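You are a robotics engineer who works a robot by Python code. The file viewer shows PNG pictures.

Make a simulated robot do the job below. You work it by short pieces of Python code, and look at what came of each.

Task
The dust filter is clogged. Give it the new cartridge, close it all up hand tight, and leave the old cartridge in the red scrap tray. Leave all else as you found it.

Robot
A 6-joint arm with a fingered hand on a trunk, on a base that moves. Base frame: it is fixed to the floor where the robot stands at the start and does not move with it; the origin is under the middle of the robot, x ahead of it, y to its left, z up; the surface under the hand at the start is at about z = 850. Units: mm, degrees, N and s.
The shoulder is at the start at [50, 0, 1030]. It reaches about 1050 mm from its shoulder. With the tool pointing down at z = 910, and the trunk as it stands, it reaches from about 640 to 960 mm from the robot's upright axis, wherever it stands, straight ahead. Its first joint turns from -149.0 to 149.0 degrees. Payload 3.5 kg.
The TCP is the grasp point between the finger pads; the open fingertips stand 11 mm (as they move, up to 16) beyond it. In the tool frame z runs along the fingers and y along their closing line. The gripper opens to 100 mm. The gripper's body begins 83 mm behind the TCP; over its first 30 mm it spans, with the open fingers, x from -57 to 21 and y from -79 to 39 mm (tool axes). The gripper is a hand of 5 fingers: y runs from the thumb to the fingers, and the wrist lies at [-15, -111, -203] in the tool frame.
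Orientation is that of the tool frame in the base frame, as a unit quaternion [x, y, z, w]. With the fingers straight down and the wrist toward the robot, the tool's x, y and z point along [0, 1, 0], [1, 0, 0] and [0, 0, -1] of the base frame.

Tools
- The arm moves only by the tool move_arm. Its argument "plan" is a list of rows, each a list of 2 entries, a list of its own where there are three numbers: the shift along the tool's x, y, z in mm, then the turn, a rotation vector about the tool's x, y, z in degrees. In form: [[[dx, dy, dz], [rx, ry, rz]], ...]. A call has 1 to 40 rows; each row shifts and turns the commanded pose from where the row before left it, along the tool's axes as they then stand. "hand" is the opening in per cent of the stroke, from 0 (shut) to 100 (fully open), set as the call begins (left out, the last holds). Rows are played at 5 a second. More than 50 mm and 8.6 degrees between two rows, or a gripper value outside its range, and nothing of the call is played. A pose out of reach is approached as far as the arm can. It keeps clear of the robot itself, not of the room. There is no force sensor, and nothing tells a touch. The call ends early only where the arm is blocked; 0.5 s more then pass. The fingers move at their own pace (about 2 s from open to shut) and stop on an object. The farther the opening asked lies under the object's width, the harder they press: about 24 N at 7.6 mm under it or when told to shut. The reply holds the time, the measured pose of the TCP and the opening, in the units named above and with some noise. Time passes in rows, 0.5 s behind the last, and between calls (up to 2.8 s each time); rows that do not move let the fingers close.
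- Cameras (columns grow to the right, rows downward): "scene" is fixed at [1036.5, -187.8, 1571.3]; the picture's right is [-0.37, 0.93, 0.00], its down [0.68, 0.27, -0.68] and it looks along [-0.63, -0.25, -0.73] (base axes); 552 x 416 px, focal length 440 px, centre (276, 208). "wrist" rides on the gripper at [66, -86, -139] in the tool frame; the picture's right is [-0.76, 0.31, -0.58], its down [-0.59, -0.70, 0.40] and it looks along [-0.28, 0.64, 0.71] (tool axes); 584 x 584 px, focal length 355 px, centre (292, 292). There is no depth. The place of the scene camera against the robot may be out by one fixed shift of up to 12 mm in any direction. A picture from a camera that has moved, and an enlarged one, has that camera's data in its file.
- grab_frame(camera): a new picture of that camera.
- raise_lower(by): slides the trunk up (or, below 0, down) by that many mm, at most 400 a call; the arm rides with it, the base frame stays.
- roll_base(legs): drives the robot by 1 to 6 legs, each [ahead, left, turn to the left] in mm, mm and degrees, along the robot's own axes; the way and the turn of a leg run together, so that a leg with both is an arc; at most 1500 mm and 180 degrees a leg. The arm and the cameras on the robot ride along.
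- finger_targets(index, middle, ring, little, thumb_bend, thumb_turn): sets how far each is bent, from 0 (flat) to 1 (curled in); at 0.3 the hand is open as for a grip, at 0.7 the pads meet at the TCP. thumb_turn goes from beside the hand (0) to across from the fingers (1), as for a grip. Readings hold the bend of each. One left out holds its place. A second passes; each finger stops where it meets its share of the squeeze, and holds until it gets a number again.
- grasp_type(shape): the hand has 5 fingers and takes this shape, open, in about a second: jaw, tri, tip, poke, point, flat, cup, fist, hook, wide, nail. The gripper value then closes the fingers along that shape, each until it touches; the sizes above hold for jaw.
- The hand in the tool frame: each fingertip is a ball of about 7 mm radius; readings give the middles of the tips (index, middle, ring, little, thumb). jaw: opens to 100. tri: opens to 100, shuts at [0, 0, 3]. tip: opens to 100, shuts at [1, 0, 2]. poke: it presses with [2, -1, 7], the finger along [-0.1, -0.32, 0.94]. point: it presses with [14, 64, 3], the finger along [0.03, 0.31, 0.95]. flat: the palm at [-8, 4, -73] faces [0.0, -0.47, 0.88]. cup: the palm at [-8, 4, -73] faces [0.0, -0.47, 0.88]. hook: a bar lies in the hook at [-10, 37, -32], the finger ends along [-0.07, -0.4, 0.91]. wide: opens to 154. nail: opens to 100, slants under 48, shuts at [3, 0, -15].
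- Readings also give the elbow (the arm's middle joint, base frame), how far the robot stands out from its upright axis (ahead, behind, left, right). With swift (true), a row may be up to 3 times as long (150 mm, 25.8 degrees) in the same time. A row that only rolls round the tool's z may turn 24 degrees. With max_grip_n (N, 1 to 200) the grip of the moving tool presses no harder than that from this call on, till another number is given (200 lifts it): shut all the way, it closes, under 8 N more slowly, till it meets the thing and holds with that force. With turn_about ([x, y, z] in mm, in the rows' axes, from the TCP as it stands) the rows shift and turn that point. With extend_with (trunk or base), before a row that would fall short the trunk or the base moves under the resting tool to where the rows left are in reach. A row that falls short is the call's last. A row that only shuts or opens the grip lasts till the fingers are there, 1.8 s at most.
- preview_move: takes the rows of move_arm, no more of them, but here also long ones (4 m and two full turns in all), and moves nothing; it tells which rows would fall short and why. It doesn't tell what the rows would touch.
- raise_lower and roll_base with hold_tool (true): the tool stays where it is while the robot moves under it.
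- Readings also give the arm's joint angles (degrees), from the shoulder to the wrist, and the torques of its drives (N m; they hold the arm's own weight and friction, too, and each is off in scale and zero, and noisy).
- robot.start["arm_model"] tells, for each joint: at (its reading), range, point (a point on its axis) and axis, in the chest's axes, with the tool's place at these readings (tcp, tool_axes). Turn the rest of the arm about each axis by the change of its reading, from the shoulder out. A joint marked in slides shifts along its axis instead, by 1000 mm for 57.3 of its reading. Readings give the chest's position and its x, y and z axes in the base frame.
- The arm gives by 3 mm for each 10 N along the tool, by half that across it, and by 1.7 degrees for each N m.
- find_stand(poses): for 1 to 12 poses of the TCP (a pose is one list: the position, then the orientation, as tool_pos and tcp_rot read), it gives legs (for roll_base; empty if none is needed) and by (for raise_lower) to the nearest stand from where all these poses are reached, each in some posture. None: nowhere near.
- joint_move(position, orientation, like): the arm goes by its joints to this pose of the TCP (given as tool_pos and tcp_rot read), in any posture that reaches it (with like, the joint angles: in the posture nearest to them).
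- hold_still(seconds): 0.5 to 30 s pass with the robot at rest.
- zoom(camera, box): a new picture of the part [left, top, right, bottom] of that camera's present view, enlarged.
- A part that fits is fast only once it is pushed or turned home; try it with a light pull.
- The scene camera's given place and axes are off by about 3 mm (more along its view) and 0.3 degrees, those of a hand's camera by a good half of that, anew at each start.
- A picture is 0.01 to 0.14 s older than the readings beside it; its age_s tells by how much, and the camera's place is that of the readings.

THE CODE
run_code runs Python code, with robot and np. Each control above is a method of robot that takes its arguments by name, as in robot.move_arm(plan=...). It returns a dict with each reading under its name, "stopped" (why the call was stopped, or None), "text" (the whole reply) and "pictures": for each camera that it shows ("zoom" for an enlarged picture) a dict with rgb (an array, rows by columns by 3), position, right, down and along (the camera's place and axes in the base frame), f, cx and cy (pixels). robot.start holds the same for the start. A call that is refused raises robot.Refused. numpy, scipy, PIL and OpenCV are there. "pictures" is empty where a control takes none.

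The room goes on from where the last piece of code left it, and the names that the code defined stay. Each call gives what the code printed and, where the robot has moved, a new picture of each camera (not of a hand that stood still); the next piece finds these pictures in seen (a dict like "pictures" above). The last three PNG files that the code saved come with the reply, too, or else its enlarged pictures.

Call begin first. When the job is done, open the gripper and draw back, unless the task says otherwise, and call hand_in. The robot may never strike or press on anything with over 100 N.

Request:
begin()

```text
The code runs in /workdir/runs/start0.
clock: 0.0
tool_pos: [407.7, -465.6, 1150.6]
tcp_rot: [0.707, 0.708, 0.001, 0.001]
opening: 100.1
shape: jaw
bend: [0.3, 0.3, 0.3, 0.3, 0.3, 0.98]
fingertips: [[6.0, 55.0, 0.2], [-11.0, 56.5, 3.8], [-28.1, 56.8, -0.4], [-42.6, 53.3, -21.7], [-0.5, -58.3, 3.2]]
joint angles: [62.7, 120.9, 0.0, 8.6, 32.9, -100.0, -50.7]
joint torques: [0.01, 14.75, -0.45, 13.79, 0.6, 0.53, 0.02]
elbow: [260.3, -405.9, 1301.8]
trunk travel left (down, up): [-525.0, 185.0]
robot x, y, heading: [0.9, 0.7, -0.2]
stands out: [479.0, 312.0, 310.0, 533.0]
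chest position: [-1.5, -1.8, 1030.3]
chest axes: [[1.0, 0.0, 0.0013], [0.0, 1.0, 0.0004], [-0.0013, -0.0004, 1.0]]
at 0 s; pictures: scene, wrist
```

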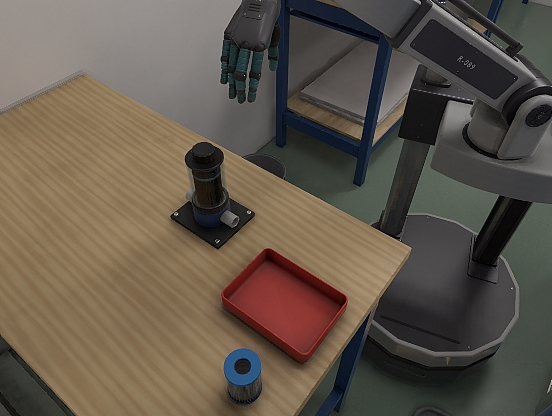

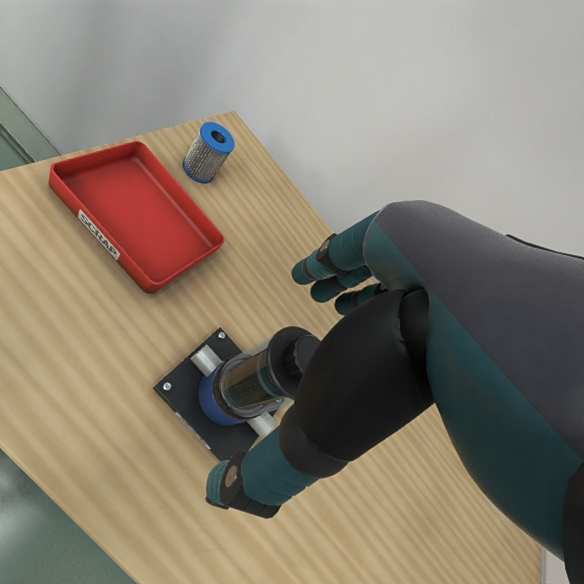

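```python
import numpy as np, json
from PIL import Image
print(robot.start.keys())
for k,v in robot.start.items():
    if k not in('pictures',): print(k, v)
for c,p in robot.start['pictures'].items():
    print(c,{k:v for k,v in p.items() if k!='rgb'})
def sv(p,name,scale=1):
    im=Image.fromarray(np.asarray(p['rgb']).astype(np.uint8))
    if scale!=1: im=im.resize((int(im.width*scale),int(im.height*scale)),Image.LANCZOS)
    im.save(name)
z1=robot.zoom(camera='scene',box=[160,135,270,255])['pictures']['zoom']
sv(z1,'z1.png')
z2=robot.zoom(camera='wrist',box=[145,300,335,490])['pictures']['zoom']
sv(z2,'z2.png')
z3=robot.zoom(camera='scene',box=[200,330,290,416])['pictures']['zoom']
sv(z3,'z3.png')
print({k:v for k,v in z1.items() if k!='rgb'}, z1['rgb'].shape)
```

```text
dict_keys(['stopped', 'text', 'clock', 'tool_pos', 'tcp_rot', 'opening', 'shape', 'bend', 'fingertips', 'joint angles', 'joint torques', 'elbow', 'trunk travel left (down, up)', 'robot x, y, heading', 'stands out', 'chest position', 'chest axes', 'pictures', 'arm_model'])
stopped None
text clock: 0.0
tool_pos: [407.7, -465.6, 1150.6]
tcp_rot: [0.707, 0.708, 0.001, 0.001]
opening: 100.1
shape: jaw
bend: [0.3, 0.3, 0.3, 0.3, 0.3, 0.98]
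fingertips: [[6.0, 55.0, 0.2], [-11.0, 56.5, 3.8], [-28.1, 56.8, -0.4], [-42.6, 53.3, -21.7], [-0.5, -58.3, 3.2]]
joint angles: [62.7, 120.9, 0.0, 8.6, 32.9, -100.0, -50.7]
joint torques: [0.01, 14.75, -0.45, 13.79, 0.6, 0.53, 0.02]
elbow: [260.3, -405.9, 1301.8]
trunk travel left (down, up): [-525.0, 185.0]
robot x, y, heading: [0.9, 0.7, -0.2]
stands out: [479.0, 312.0, 310.0, 533.0]
chest position: [-1.5, -1.8, 1030.3]
chest axes: [[1.0, 0.0, 0.0013], [0.0, 1.0, 0.0004], [-0.0013, -0.0004, 1.0]]
clock 0.0
tool_pos [407.7, -465.6, 1150.6]
tcp_rot [0.707, 0.708, 0.001, 0.001]
opening 100.1
shape jaw
bend [0.3, 0.3, 0.3, 0.3, 0.3, 0.98]
fingertips [[6.0, 55.0, 0.2], [-11.0, 56.5, 3.8], [-28.1, 56.8, -0.4], [-42.6, 53.3, -21.7], [-0.5, -58.3, 3.2]]
joint angles [62.7, 120.9, 0.0, 8.6, 32.9, -100.0, -50.7]
joint torques [0.01, 14.75, -0.45, 13.79, 0.6, 0.53, 0.02]
elbow [260.3, -405.9, 1301.8]
trunk travel left (down, up) [-525.0, 185.0]
robot x, y, heading [0.9, 0.7, -0.2]
stands out [479.0, 312.0, 310.0, 533.0]
chest position [-1.5, -1.8, 1030.3]
chest axes [[1.0, 0.0, 0.0013], [0.0, 1.0, 0.0004], [-0.0013, -0.0004, 1.0]]
arm_model {'at': [62.68, 120.94, 0.0, 8.59, 32.87, -100.01, -50.7], 'range': [[-147.0, 147.0], [38.0, 138.0], [0.0, 0.0], [0.0, 19.0], [-164.0, 164.0], [-115.0, 115.0], [-172.0, 172.0]], 'point': [[51.1, 0.4, -129.8], [51.3, 0.4, 0.2], [193.2, -273.8, 185.3], [260.3, -403.3, 272.6], [260.3, -403.3, 272.6], [299.7, -479.5, 324.0], [338.7, -479.5, 272.1]], 'axis': [[-0.0013, -0.0004, -1.0], [-0.8884, -0.459, 0.0013], [0.0, 0.0, 0.0], [0.3943, -0.7618, 0.514], [0.3943, -0.7618, 0.514], [-0.6187, -0.6336, -0.4645], [0.6006, -0.0004, -0.7995]], 'slides': [False, False, False, True, False, False, False], 'tcp': [410.6, -464.6, 120.9], 'tool_axes': [[0.0, 1.0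, -0.0005], [1.0, 0.0, -0.0015], [-0.0015, -0.0005, -1.0]]}
scene {'position': array([1036.5, -187.8, 1571.3]), 'right': array([-0.3684,  0.9296,  0.    ]), 'down': array([ 0.6821,  0.2703, -0.6795]), 'along': array([-0.6317, -0.2504, -0.7337]), 'f': 440.1, 'cx': 276.0, 'cy': 208.0, 'age_s': 0.106}
wrist {'position': array([ 322. , -400.5, 1290. ]), 'right': array([ 0.306 , -0.7575,  0.5767]), 'down': array([-0.7023, -0.5886, -0.4005]), 'along': array([ 0.6427, -0.2825, -0.7121]), 'f': 355.0, 'cx': 292.0, 'cy': 292.0, 'age_s': 0.044}
{'position': array([1036.5, -187.8, 1571.3]), 'right': array([-0.3684,  0.9296,  0.    ]), 'down': array([ 0.6821,  0.2703, -0.6795]), 'along': array([-0.6317, -0.2504, -0.7337]), 'f': 1525.6, 'cx': 487.5, 'cy': 253.1, 'age_s': 0.106} (416, 552, 3)
at 0 s; pictures: z1.png, z2.png, z3.png
```

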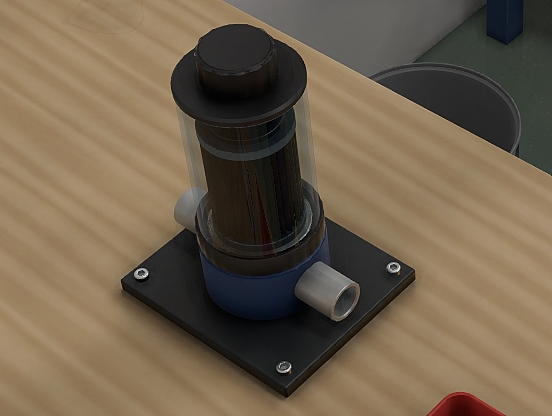

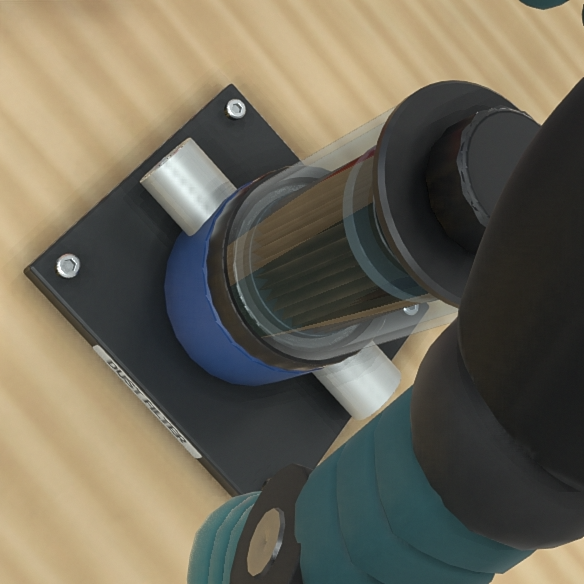

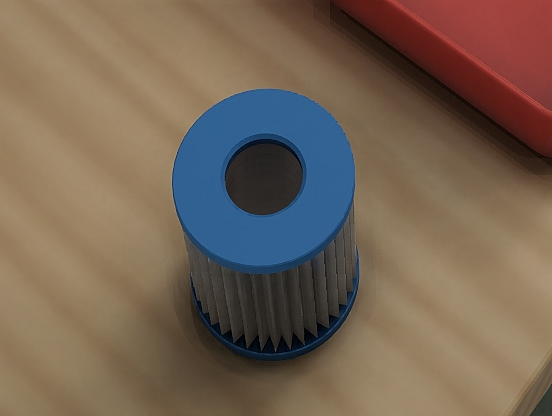

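```python
from scipy.spatial.transform import Rotation as Rot
def ray(p,u,v):
    d=np.array(p['along'])+np.array(p['right'])*(u-p['cx'])/p['f']+np.array(p['down'])*(v-p['cy'])/p['f']
    return np.array(p['position'],float),d/np.linalg.norm(d)
def onz(p,u,v,z):
    o,d=ray(p,u,v); return o+d*(z-o[2])/d[2]
def proj(p,X):
    X=np.asarray(X,float)-np.array(p['position'])
    w=X@np.array(p['along'])
    return np.stack([p['cx']+p['f']*(X@np.array(p['right']))/w,p['cy']+p['f']*(X@np.array(p['down']))/w],-1)
def tri(*obs):
    A=np.zeros((3,3));b=np.zeros(3);L=[]
    for p,u,v in obs:
        o,d=ray(p,u,v);M=np.eye(3)-np.outer(d,d);A+=M;b+=M@o;L.append((o,M))
    X=np.linalg.solve(A,b)
    return X.round(1),[round(float(np.linalg.norm(M@(X-o))),1) for o,M in L]
np.set_printoptions(suppress=True,precision=2,linewidth=160)
S0=robot.start['pictures']['scene'];W0=robot.start['pictures']['wrist']
print('screw', tri((z1,284,368),(z2,236,108)))
print('screw', tri((z1,394,268),(z2,68,265)))
print('screw', tri((z1,141,274),(z2,411,309)))
print('cart top', tri((z3,264,174),(W0,217,137)))
print('knob top', tri((z1,235,48),(z2,512,170)))
z4=robot.zoom(camera='scene',box=[175,138,240,203])['pictures']['zoom'];sv(z4,'z1.png',1.6)
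z5=robot.zoom(camera='scene',box=[175,180,245,245])['pictures']['zoom'];sv(z5,'z2.png',1.6)
z6=robot.zoom(camera='wrist',box=[210,320,320,430])['pictures']['zoom'];sv(z6,'z3.png',1.4)
```

```text
screw (array([ 561.7, -501.4,  869.6]), [2.7, 2.7])
screw (array([ 466. , -473.8,  870.3]), [2.5, 2.5])
screw (array([ 527.9, -617.4,  868.7]), [2.9, 2.9])
cart top (array([ 801.8, -330.8,  933.6]), [3.2, 3.2])
knob top (array([ 496.7, -543.7, 1046.3]), [3.5, 3.5])
at 0 s; pictures: z1.png, z2.png, z3.png
```

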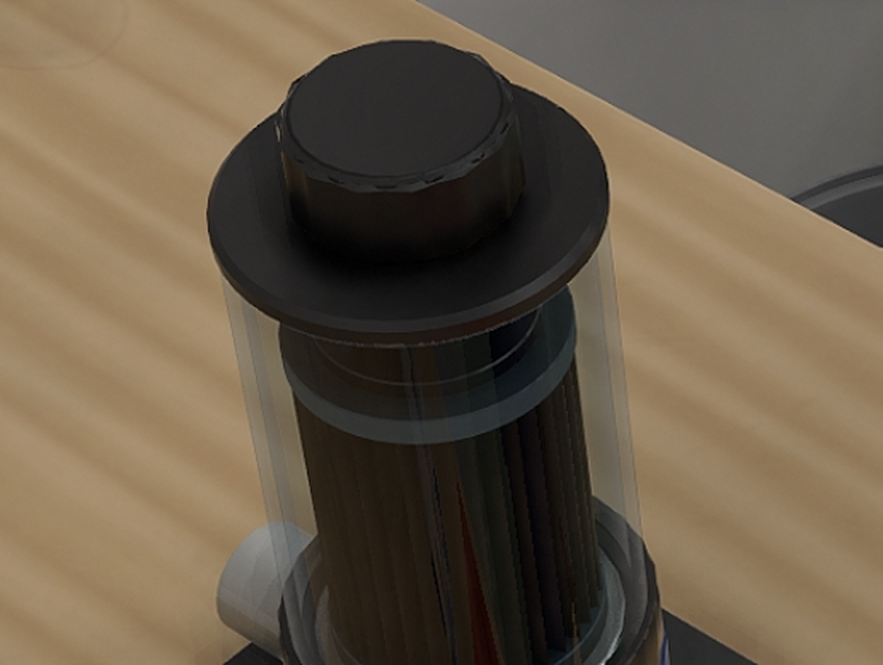

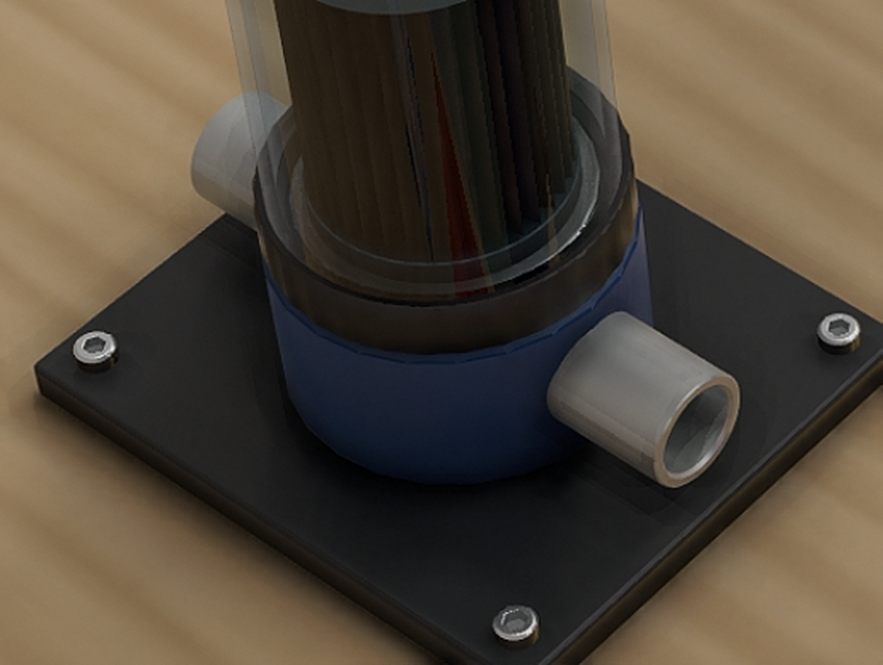

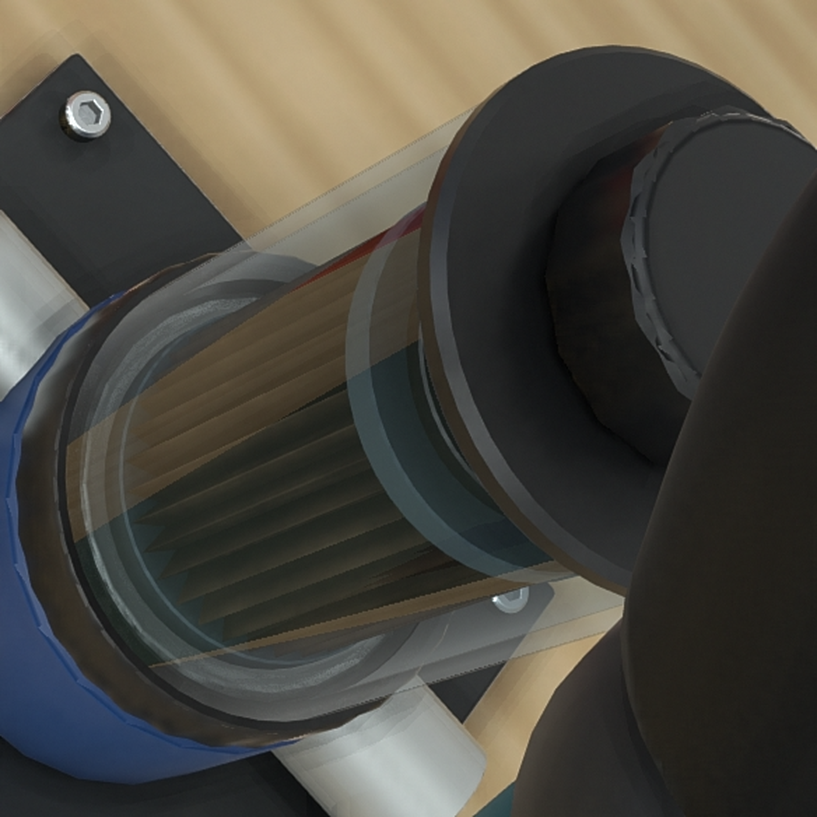

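```python
R0=np.array([[0,1,0],[1,0,0],[0,0,-1]],float).T  # columns: tool x,y,z
def Rz(a): return Rot.from_euler('z',a,degrees=True).as_matrix()
def Rdown(yaw): return Rz(yaw)@R0   # yaw: heading of tool y (thumb->fingers) about base z
last=robot.start
CMD=[np.array(last['tool_pos'],float),Rot.from_quat(last['tcp_rot']).as_matrix()]
def meas(r=None):
    r=r or last
    return np.array(r['tool_pos'],float),Rot.from_quat(r['tcp_rot']).as_matrix()
def yawof(R): return np.degrees(np.arctan2(R[1,1],R[0,1]))
def rows_to(p0,Ra,p1,Rb,step=40,ang=8,n=None):
    rv=Rot.from_matrix(Ra.T@Rb).as_rotvec(degrees=True)
    if n is None: n=int(max(1,np.ceil(np.linalg.norm(p1-p0)/step-1e-6),np.ceil(np.linalg.norm(rv)/ang-1e-6)))
    rows=[];R=Ra.copy();dR=Rot.from_rotvec(rv/n,degrees=True).as_matrix()
    for i in range(n):
        rows.append([[float(x) for x in R.T@(p1-p0)/n],[float(x) for x in rv/n]]);R=R@dR
    return rows
def show(r):
    p,R=meas(r)
    tilt=np.degrees(np.arccos(-R[2,2].clip(-1,1)))
    print(f"t={r['clock']} pos={p} yaw={yawof(R):.1f} tilt={tilt:.1f} open={r['opening']} stop={r['stopped']} J={r['joint angles']} T={r['joint torques']}")
r=robot.preview_move(plan=rows_to(CMD[0],CMD[1],np.array([497,-544,1100.]),R0,n=1)+[[[0,0,0],[0,0,15]]]*22)
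print(r['text'])
r=robot.preview_move(plan=rows_to(CMD[0],CMD[1],np.array([497,-544,1100.]),R0,n=1)+[[[0,0,0],[0,0,-15]]]*22)
print(r['text']);print(r.keys())
```

```text
would fall short: row 11, 12, 13, 14, 15, 16, 17, 18, 19, 20, 21, 22, 23 (row 11: joint 5 at its end (1 is at the shoulder); short by 1.0 mm and 4.0 degrees; no clear posture reaches the last pose from here; it does with the base -212.0 mm ahead and -212.0 to the left; it does with the tool turned by [-8.0, -29.0, 0.0] degrees about the base axes; with extend_with the robot looks for a place from which the rows are in reach)
fingertips at the last pose, as now bent (base frame): [[543.0, -511.0, 1100.0], [553.0, -525.0, 1096.0], [561.0, -539.0, 1100.0], [565.0, -554.0, 1121.0], [448.0, -572.0, 1097.0]]
would fall short: row 2, 3, 4, 5, 6, 7, 8, 9, 10, 11, 12, 13, 14, 15 (row 2: the arm would meet the robot's body; short by 1.0 mm and 7.0 degrees; another posture of the arm reaches the last pose; with extend_with the robot looks for a place from which the rows are in reach)
fingertips at the last pose, as now bent (base frame): [[548.0, -566.0, 1100.0], [542.0, -582.0, 1096.0], [533.0, -596.0, 1100.0], [522.0, -607.0, 1121.0], [448.0, -514.0, 1097.0]]
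dict_keys(['stopped', 'text', 'would fall short', 'fingertips at the last pose, as now bent (base frame)', 'pictures'])
at 0 s; pictures: scene, wrist
```

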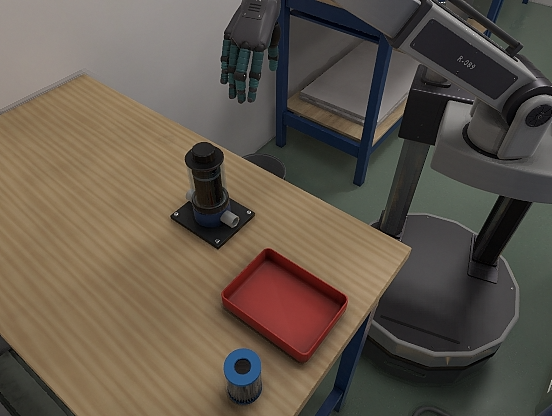

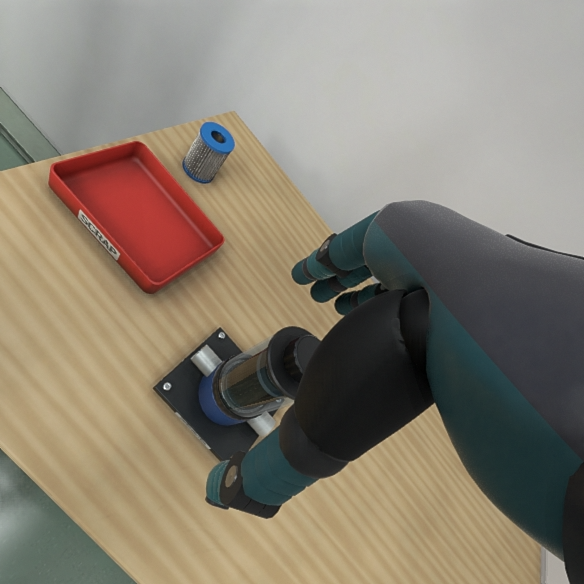

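```python
import pickle
def play(rows,**kw):
    global last
    r=None
    for i in range(0,len(rows),40):
        r=robot.move_arm(plan=rows[i:i+40],**kw); last=r
        if r['stopped']: break
    return r
def goto(p,R=None,step=40,ang=8,n=None,quiet=False,pre=0,post=0,**kw):
    global CMD
    p=np.array(p,float); R=CMD[1] if R is None else R
    Z=[[0,0,0],[0,0,0]]
    r=play([Z]*pre+rows_to(CMD[0],CMD[1],p,R,step,ang,n)+[Z]*post,**kw)
    if r['stopped']:
        CMD=list(meas(r)); print('STOPPED',r['text'])
    else: CMD=[p,R]
    if not quiet: show(r)
    return r
F=np.array([497,-544,0.])
views=[]
def beside(yaw,dx,dy,z,c=None):
    R=Rdown(yaw); c=F if c is None else c
    p=c+R[:,0]*dx+R[:,1]*dy; p[2]=z; return p,R
r=goto(*beside(-10,-90,-60,1140),post=2); views.append(r['pictures']['wrist']); print(r['text'])
vA=robot.zoom(camera='wrist',box=[0,150,360,510])['pictures']['zoom'];sv(vA,'z1.png',1.5)
r=goto(*beside(-60,-90,-40,1120),post=2); views.append(r['pictures']['wrist'])
vB=robot.zoom(camera='wrist',box=[0,150,360,510])['pictures']['zoom'];sv(vB,'z2.png',1.5)
r=goto(*beside(-110,-90,-20,1120),post=2); views.append(r['pictures']['wrist'])
vC=robot.zoom(camera='wrist',box=[0,150,360,510])['pictures']['zoom'];sv(vC,'z3.png',1.5)
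```

```text
t=2.0 pos=[ 424.  -621.2 1140.7] yaw=-9.8 tilt=0.1 open=100.1 stop=None J=[66.9, 115.1, 0.0, 14.8, 30.4, -92.4, -49.5] T=[0.62, 18.73, -0.33, 11.45, 0.51, 0.58, 0.08]
Traceback (most recent call last):
  File "code4", line 25, in <module>
    r=goto(*beside(-10,-90,-60,1140),post=2); views.append(r['pictures']['wrist']); print(r['text'])
                                                           ~~~~~~~~~~~~~^^^^^^^^^
KeyError: 'wrist'
at 2 s; pictures: scene, wrist
```

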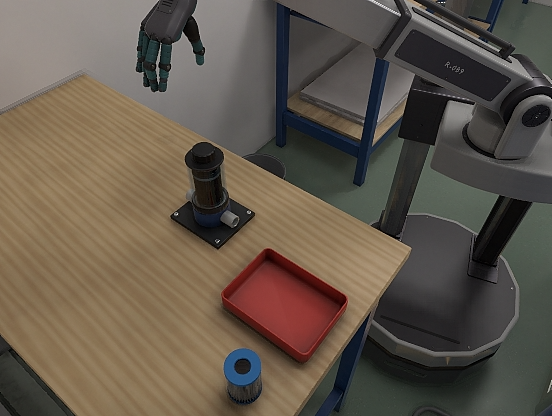

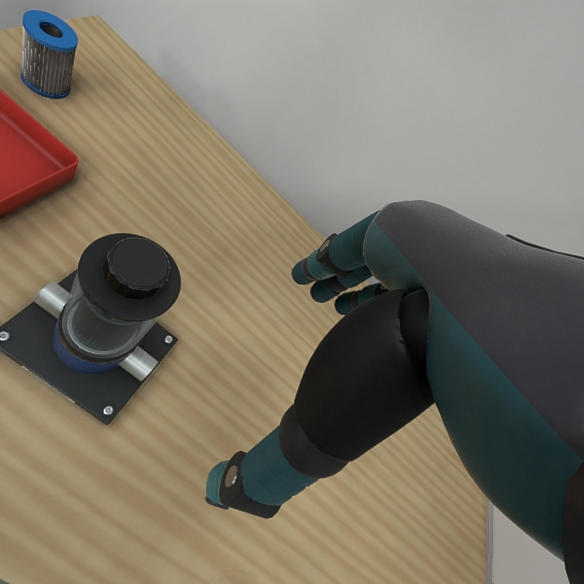

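```python
def zoom(cam,box,name=None,scale=1):
    p=robot.zoom(camera=cam,box=[int(round(b)) for b in box])['pictures']['zoom']
    if name: sv(p,name,scale)
    return p
def grab(cam): return robot.grab_frame(camera=cam)['pictures'][cam]
def zoomat(cam,X,half,name=None,scale=1):
    p=grab(cam);u,v=proj(p,X);H,W=p['rgb'].shape[:2]
    hx=half*W/H if W>H else half
    u=np.clip(u,hx,W-hx);v=np.clip(v,half,H-half)
    return zoom(cam,[u-hx,v-half,u+hx,v+half],name,scale)
vA=zoomat('wrist',[497,-544,950],120,'z1.png',1.5)
r=goto(*beside(-60,-70,-40,1120),post=2)
vB=zoomat('wrist',[497,-544,950],130,'z2.png',1.5)
r=goto(*beside(-110,-70,-20,1120),post=2)
vC=zoomat('wrist',[497,-544,950],130,'z3.png',1.5)
```

```text
t=3.9 pos=[ 417.7 -544.  1119.9] yaw=-60.1 tilt=0.1 open=100.1 stop=None J=[56.5, 118.3, 0.0, 8.0, -2.2, -81.4, 3.2] T=[0.04, 15.34, -0.32, 13.12, 0.01, 0.85, 0.07]
t=6.8 pos=[ 439.1 -502.4 1118.4] yaw=-109.8 tilt=0.2 open=100.1 stop=None J=[43.4, 117.1, 0.0, 9.2, -34.0, -98.7, 55.5] T=[0.42, 15.37, 0.13, 12.64, -0.7, 0.56, 0.01]
at 7 s; pictures: scene, wrist, z1.png, z2.png, z3.png
```

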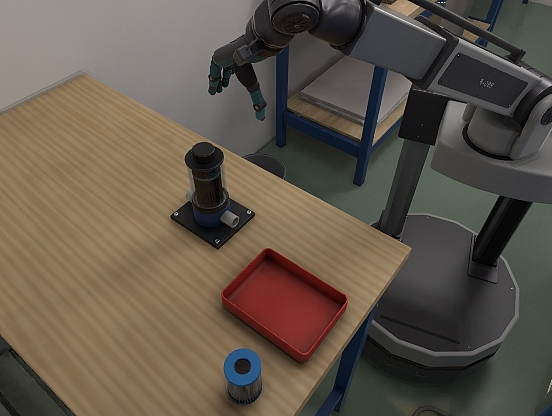

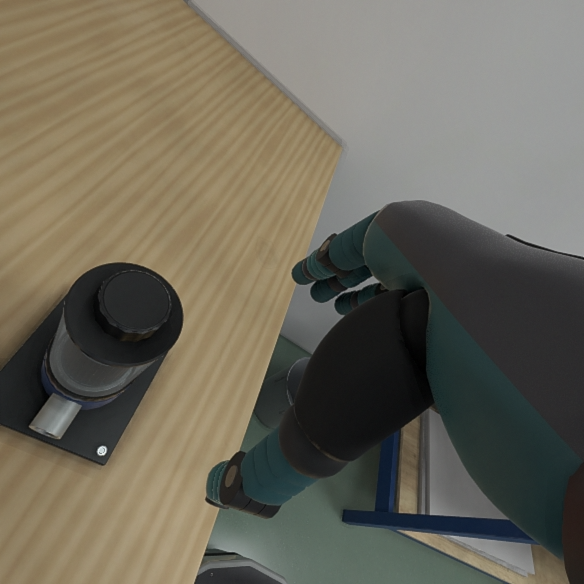

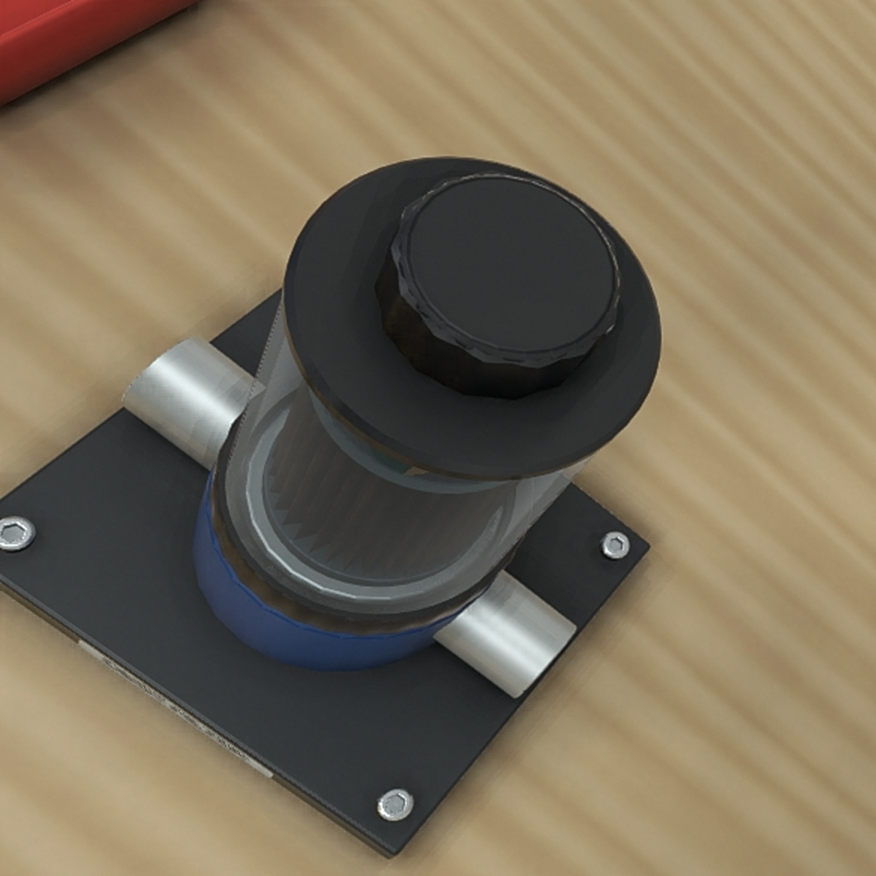

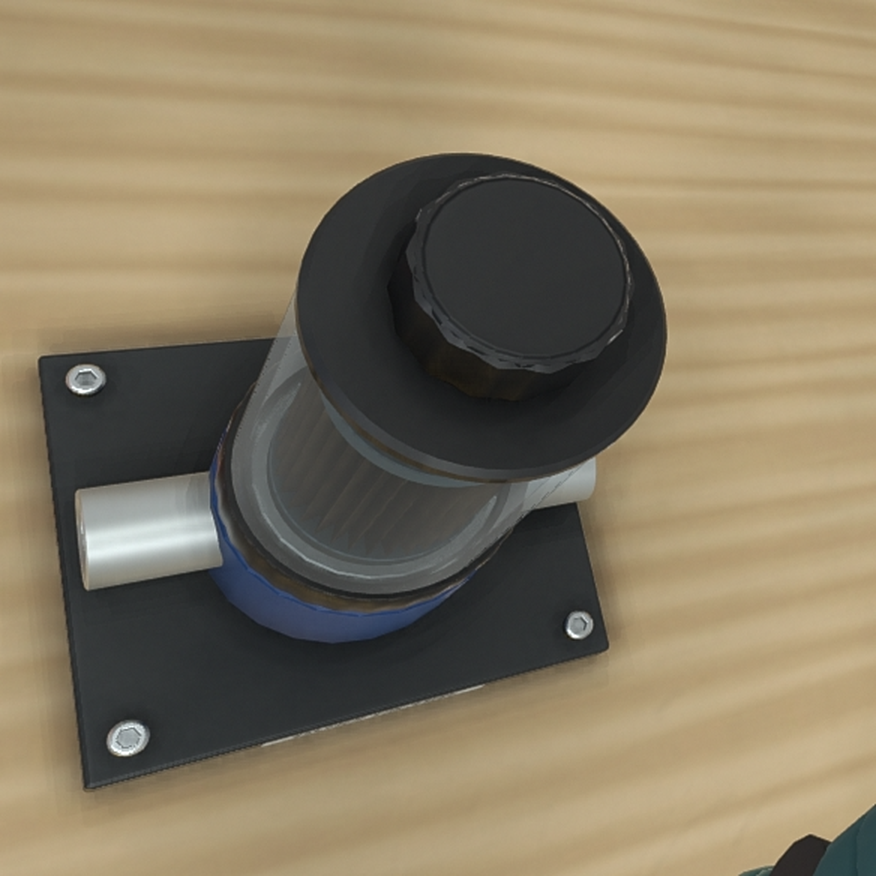

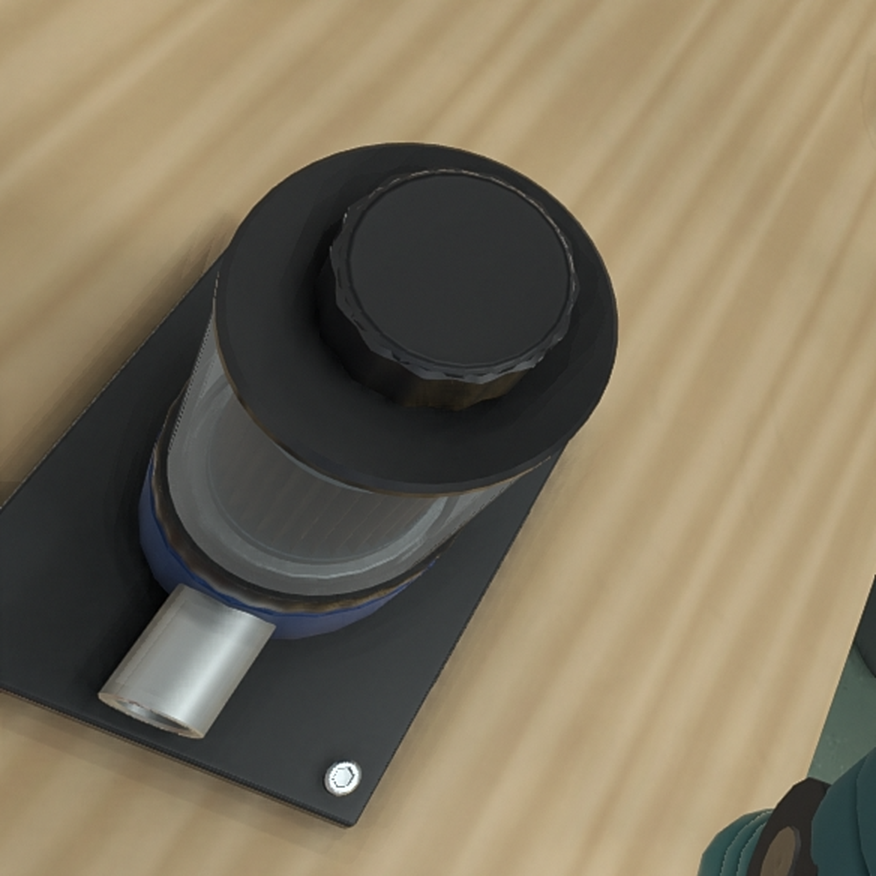

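```python
from scipy.optimize import least_squares
def s(p,u,v,k=1.5): return (p,u/k,v/k)
print('S1',tri((z2,236,108),s(vB,86,380)))
print('S2',tri((z2,68,265),s(vA,14,533),s(vB,128,738),s(vC,343,778)))
print('S3',tri((z2,411,309),s(vA,615,545)))
print('S4',tri(s(vA,395,804),s(vB,579,625)))
def fitcirc(obs,x0,fix={}):
    # obs: list of (pic,[(u,v)...],scale); x=(cx,cy,z,r)
    def full(x):
        x=np.array(x,float)
        for k,v in fix.items(): x[k]=v
        return x
    def res(x):
        x=full(x);out=[]
        for p,pts,k in obs:
            for u,v in pts:
                X=onz(p,u/k,v/k,x[2]);out.append(np.hypot(X[0]-x[0],X[1]-x[1])-x[3])
        return np.array(out)
    o=least_squares(res,x0);return full(o.x).round(1),round(float(np.sqrt(np.mean(o.fun**2))),2)
oA=(vA,[(409,245),(500,178),(614,280),(530,349),(440,312),(580,210)],1.5)
oB=(vB,[(422,255),(510,178),(627,285),(540,357),(455,322),(595,210)],1.5)
oC=(vC,[(347,255),(440,175),(571,280),(470,367),(375,325),(540,215)],1.5)
print('knob inner',fitcirc([oA,oB,oC],[497,-544,1040,20]))
lA=(vA,[(450,156),(661,335),(340,193),(640,270),(500,468),(295,330),(380,432)],1.5)
lB=(vB,[(460,153),(666,330),(350,193),(640,245),(500,470),(305,330),(390,432)],1.5)
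lC=(vC,[(415,143),(618,325),(280,193),(585,230),(440,485),(225,340),(300,440)],1.5)
print('lid',fitcirc([lA,lB,lC],[497,-544,1020,38]))
kS=(z4,[(290,115),(400,44),(503,105),(400,174),(320,157),(470,155)],1.6)
print('scene knob at z', [fitcirc([kS],[497,-544,1040,20],{2:zz}) for zz in (1035,1040,1045)])
```

```text
S1 (array([ 568.9, -503.7,  854.5]), [1.6, 1.6])
S2 (array([ 467.9, -475.1,  863.4]), [2.6, 1.9, 1.8, 2.9])
S3 (array([ 530.1, -616.8,  863.5]), [0.6, 0.6])
S4 (array([ 434.8, -590.2,  865.4]), [1.7, 1.7])
knob inner (array([ 498.5, -546.6, 1045.5,   19.3]), 1.27)
lid (array([ 498.3, -546.4, 1026.1,   35.8]), 1.5)
scene knob at z [(array([ 482.7, -555.8, 1035. ,   19.3]), 0.44), (array([ 487.8, -552.4, 1040. ,   19.1]), 0.43), (array([ 493. , -548.9, 1045. ,   18.9]), 0.43)]
at 7 s; pictures: none, as the robot has not moved
```

```python
CAMP=np.array([66,-86,-139.])
def axes(p): return np.stack([p['right'],p['down'],p['along']],1).astype(float)
def adj(p,c,scene=False):
    q=dict(p);A=axes(p)
    U,_,Vt=np.linalg.svd(A);A=U@Vt
    q['position']=np.array(p['position'],float)+(c[:3] if scene else A@c[:3])
    A2=A@Rot.from_rotvec(c[3:6],degrees=True).as_matrix()
    q['right'],q['down'],q['along']=A2.T
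    return q
def isscene(p): return abs(p['position'][0]-1036.5)<1 and abs(p['position'][2]-1571.3)<1
PTS={'S1':[(z2,236,108),s(vB,86,380),(z1,284,368),s(z5,515,622,1.6)],
'S2':[(z2,68,265),s(vA,14,533),s(vB,128,738),s(vC,343,778),(z1,394,268),s(z5,838,329,1.6)],
'S3':[(z2,411,309),s(vA,615,545),(z1,141,274),s(z5,95,347,1.6)],
'S4':[s(vA,395,804),s(vB,579,625)]}
CIR={'knob':([oA,oB,oC,kS],[498,-546,1045,19.3]),'lid':([lA,lB,lC],[498,-546,1026,36])}
def bundle(PTS,CIR,zsame=('S1','S2','S3','S4')):
    pk=list(PTS);ck=list(CIR)
    x0=np.concatenate([np.zeros(12)]+[tri(*PTS[k])[0] for k in pk]+[np.array(CIR[k][1],float) for k in ck])
    def res(x):
        cw,cs=x[:6],x[6:12];out=list(cw[:3]/2)+list(cw[3:]/0.2)+list(cs[:3]/7)+list(cs[3:]/0.3)
        f=lambda p: adj(p,cs,True) if isscene(p) else adj(p,cw)
        zs=[]
        for i,k in enumerate(pk):
            X=x[12+3*i:15+3*i]
            if k in zsame: zs.append(X[2])
            for p,u,v in PTS[k]:
                q=f(p);o,d=ray(q,u,v);e=(X-o)-d*((X-o)@d);out+=list(e/0.7)
        out+=list((np.array(zs)-np.mean(zs))/0.1)
        b=12+3*len(pk)
        for i,k in enumerate(ck):
            c=x[b+4*i:b+4*i+4]
            for p,pts,kk in CIR[k][0]:
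                q=f(p)
                for u,v in pts:
                    X=onz(q,u/kk,v/kk,c[2]);out.append((np.hypot(X[0]-c[0],X[1]-c[1])-c[3])/1.0)
        return np.array(out)
    o=least_squares(res,x0);x=o.x
    sd=np.sqrt(np.diag(np.linalg.inv(o.jac.T@o.jac)))
    print('rms',np.sqrt(np.mean(o.fun**2)),'cw',x[:6],'cs',x[6:12])
    for i,k in enumerate(pk): print(k,x[12+3*i:15+3*i],sd[12+3*i:15+3*i])
    b=12+3*len(pk)
    for i,k in enumerate(ck): print(k,x[b+4*i:b+4*i+4],sd[b+4*i:b+4*i+4])
    return x[:6],x[6:12]
CW,CS=bundle(PTS,CIR)
r=robot.grasp_type(shape='tri');last=r;print(r['text'])
r=goto(CMD[0],hand=45,post=6);print(r['fingertips'],r['bend'])
```

```text
rms 0.4210332867369309 cw [ 1.25  2.05 -0.08 -0.15  0.12  0.03] cs [ 5.58  0.8   0.33 -0.04  0.15 -0.11]
S1 [ 562.3  -504.07  863.28] [0.67 0.59 2.59]
S2 [ 465.58 -476.17  863.27] [0.46 0.48 2.59]
S3 [ 528.38 -620.33  863.27] [0.67 0.7  2.59]
S4 [ 432.22 -592.33  863.27] [0.6  0.61 2.59]
knob [ 496.97 -547.43 1043.36   19.28] [0.41 0.47 2.22 0.22]
lid [ 496.87 -547.66 1023.23   36.02] [0.42 0.46 2.35 0.3 ]
clock: 7.7
tool_pos: [439.1, -502.4, 1118.4]
tcp_rot: [0.985, -0.172, -0.001, 0.0]
opening: 99.9
shape: tri
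bend: [0.31, 0.3, 0.92, 0.9, 0.29, 0.98]
fingertips: [[8.4, 54.4, 0.1], [-9.3, 57.1, 3.2], [-25.5, -15.7, -37.5], [-36.2, -12.6, -39.4], [-0.5, -58.3, 3.2]]
joint angles: [43.4, 117.1, 0.0, 9.2, -34.0, -98.8, 55.5]
joint torques: [0.53, 15.65, -0.23, 12.29, -0.68, 0.47, -0.02]
elbow: [400.2, -329.2, 1273.7]
trunk travel left (down, up): [-525.0, 185.0]
robot x, y, heading: [0.9, 0.7, -0.2]
stands out: [557.0, 312.0, 310.0, 567.0]
chest position: [-1.2, -1.7, 1030.3]
chest axes: [[1.0, 0.0, 0.001], [0.0, 1.0, 0.0003], [-0.001, -0.0003, 1.0]]
t=10.5 pos=[ 439.1 -502.4 1118.4] yaw=-109.8 tilt=0.2 open=44.9 stop=None J=[43.4, 117.1, 0.0, 9.2, -34.0, -98.7, 55.5] T=[0.39, 15.69, -0.42, 11.88, -0.67, 0.51, 0.01]
[[9.0, 29.3, 3.8], [-7.4, 29.2, 3.4], [-24.2, -17.1, -40.9], [-33.5, -16.0, -47.8], [-0.1, -30.3, 3.0]] [0.52, 0.52, 0.94, 0.96, 0.52, 1.0]
at 11 s; pictures: scene, wrist
```

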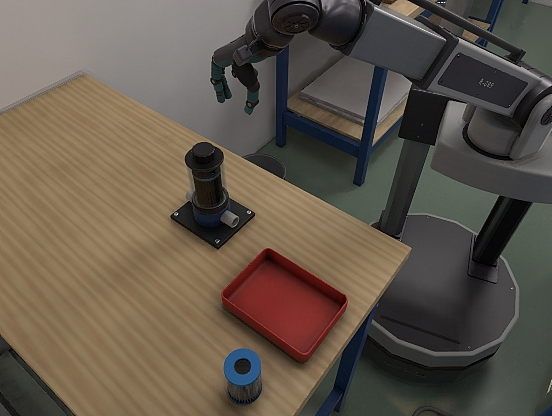

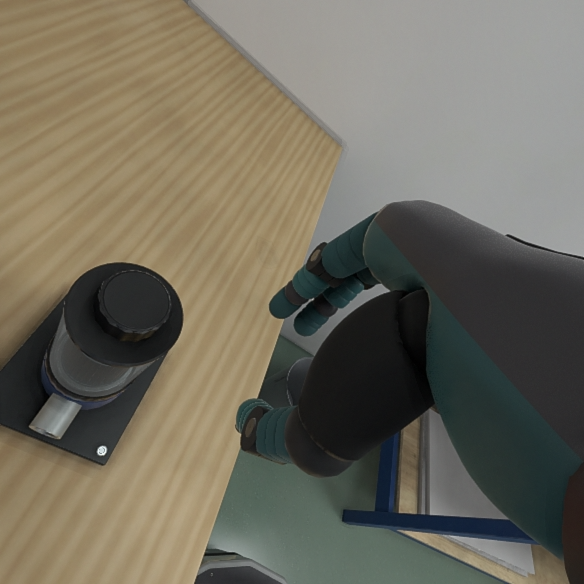

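```python
from PIL import ImageDraw
def cal(p): return adj(p,CS,True) if isscene(p) else adj(p,CW)
def tips(r=None):
    r=r or last;p,R=meas(r);return p+np.array(r['fingertips'])@R.T
def circ(c,z,r,n=60):
    a=np.linspace(0,2*np.pi,n+1);return np.stack([c[0]+r*np.cos(a),c[1]+r*np.sin(a),np.full(n+1,z)],1)
def overlay(p,name,circles=(),balls=(),scale=1.5,pts=()):
    q=cal(p);im=Image.fromarray(np.asarray(p['rgb']).astype(np.uint8));im=im.resize((int(im.width*scale),int(im.height*scale)),Image.LANCZOS)
    d=ImageDraw.Draw(im)
    for c in circles:
        for u,v in proj(q,c)*scale: d.ellipse([u-1,v-1,u+1,v+1],fill=(255,255,0))
    for b in balls:
        u,v=proj(q,b)*scale;rr=7*q['f']/np.linalg.norm(b-q['position'])*scale
        d.ellipse([u-rr,v-rr,u+rr,v+rr],outline=(255,0,0))
    for b in pts:
        u,v=proj(q,b)*scale;d.line([u-5,v,u+5,v],fill=(0,255,0));d.line([u,v-5,u,v+5],fill=(0,255,0))
    im.save(name)
F=np.array([497,-547.5,0.])
goto([F[0],F[1],1110],Rdown(-110),hand=66)
r=goto([F[0],F[1],1068],post=3,step=20);print(r['fingertips'])
a=zoomat('scene',[F[0],F[1],1050],40);overlay(a,'z1.png',[circ(F,1043.4,19.3),circ(F,1023.2,36)],tips()[[0,1,4]],1.8)
b=zoomat('wrist',[F[0],F[1],1050],130);overlay(b,'z2.png',[circ(F,1043.4,19.3),circ(F,1023.2,36)],tips()[[0,1,4]])
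```

```text
t=11.5 pos=[ 499.  -544.1 1108.9] yaw=-109.8 tilt=0.2 open=65.6 stop=None J=[42.5, 113.7, 0.0, 12.7, -34.0, -96.4, 58.1] T=[0.82, 17.92, -0.31, 10.64, -0.59, 0.59, 0.04]
t=12.8 pos=[ 498.6 -547.2 1067.1] yaw=-109.8 tilt=0.2 open=65.6 stop=None J=[42.7, 110.5, 0.0, 11.9, -33.8, -93.5, 59.8] T=[0.16, 18.07, -0.58, 9.31, -0.73, 0.44, -0.01]
[[9.0, 39.6, 4.0], [-7.5, 40.9, 3.3], [-24.2, -17.1, -40.9], [-33.5, -16.0, -47.8], [-0.6, -41.0, 2.8]]
at 13 s; pictures: scene, wrist, z1.png, z2.png
```

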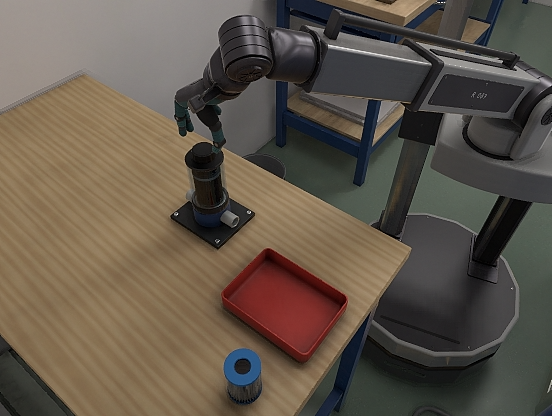

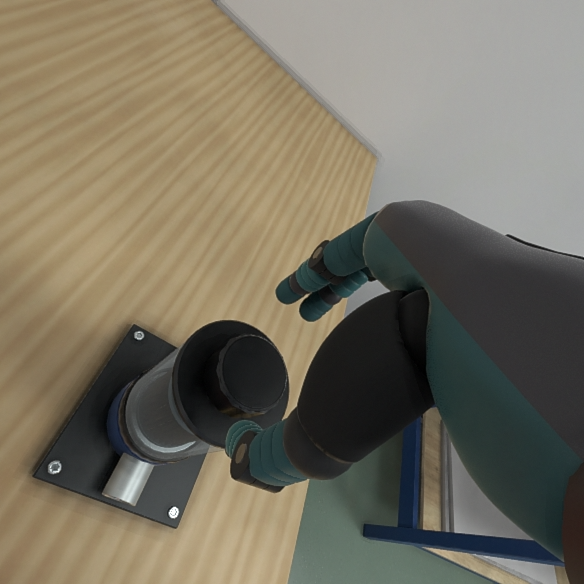

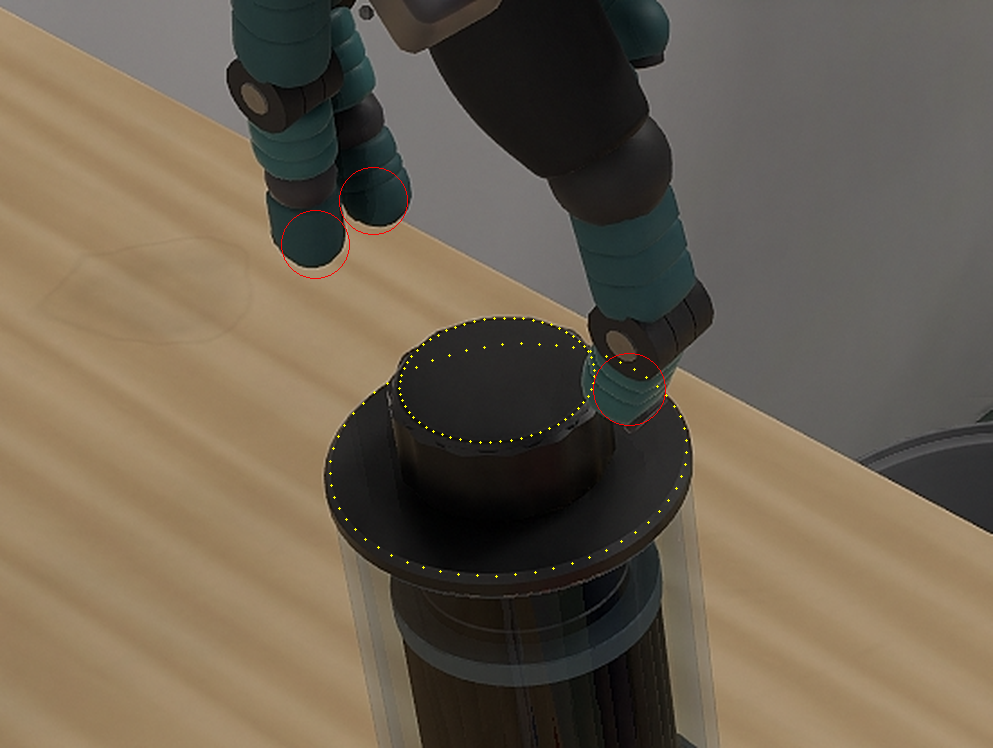

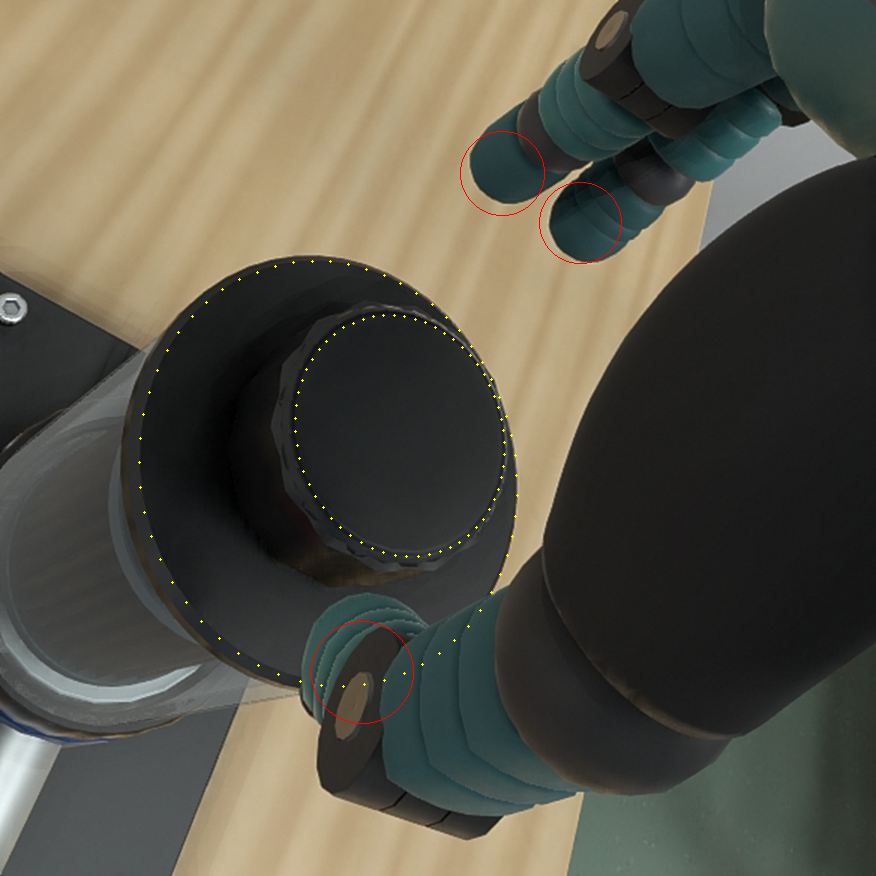

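```python
def fix(p,R=None,tol=0.4,it=2,quiet=False):
    # closed-loop trim in free air so that the measured pose equals (p,R)
    global CMD
    p=np.array(p,float);R=CMD[1] if R is None else R
    for i in range(it):
        pm,Rm=meas()
        rv=Rot.from_matrix(Rm.T@R).as_rotvec(degrees=True)
        if np.linalg.norm(pm-p)<tol and np.linalg.norm(rv)<0.25: break
        r=play(rows_to(pm,Rm,p,R)+[[[0,0,0],[0,0,0]]]*2)
        if r['stopped']: print('STOPPED',r['text']);break
    CMD=[p,R]
    if not quiet: show(last)
goto([F[0],F[1],1068],Rdown(-118),post=2)
fix([F[0],F[1],1068],Rdown(-118))
goto([F[0],F[1],1037.5],step=8,post=2)
fix([F[0],F[1],1037.5])
r=goto(CMD[0],hand=0,max_grip_n=10,post=3);print(r['fingertips'],r['bend'])
a=zoomat('scene',[F[0],F[1],1030],40,'z1.png',1.8)
b=zoomat('wrist',[F[0],F[1],1035],130,'z2.png',1.5)
```

```text
t=13.5 pos=[ 499.1 -547.5 1067.4] yaw=-118.1 tilt=0.2 open=65.6 stop=None J=[42.0, 110.1, 0.0, 12.7, -36.3, -97.9, 66.9] T=[0.77, 18.31, -0.37, 9.58, -0.76, 0.4, 0.0]
t=14.9 pos=[ 497.4 -547.1 1068. ] yaw=-118.0 tilt=0.1 open=65.6 stop=None J=[42.2, 110.1, 0.0, 12.6, -36.2, -97.8, 66.7] T=[0.54, 18.21, -0.26, 8.7, -0.73, 0.34, 0.03]
t=16.2 pos=[ 496.7 -546.7 1036.3] yaw=-118.0 tilt=0.1 open=65.6 stop=None J=[42.2, 107.7, 0.0, 12.0, -36.0, -95.8, 68.1] T=[-0.15, 17.96, -0.19, 8.27, -0.72, 0.32, -0.01]
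t=17.6 pos=[ 496.  -546.7 1036.2] yaw=-118.0 tilt=0.0 open=65.6 stop=None J=[42.2, 107.7, 0.0, 12.0, -36.0, -95.9, 68.1] T=[0.76, 17.67, -0.1, 8.51, -0.76, 0.37, 0.01]
t=20.1 pos=[ 495.7 -547.2 1036.1] yaw=-118.0 tilt=0.0 open=35.5 stop=None J=[42.2, 107.7, 0.0, 12.0, -36.0, -95.8, 68.1] T=[-0.63, 18.28, -0.28, 8.08, -0.4, 0.26, 0.02]
[[8.8, 23.1, 3.7], [-8.9, 23.9, 4.0], [-23.3, -19.3, -48.5], [-31.7, -17.5, -58.0], [0.6, -26.9, 3.1]] [0.57, 0.57, 0.98, 1.0, 0.55, 1.0]
at 20 s; pictures: scene, wrist, z1.png, z2.png
```

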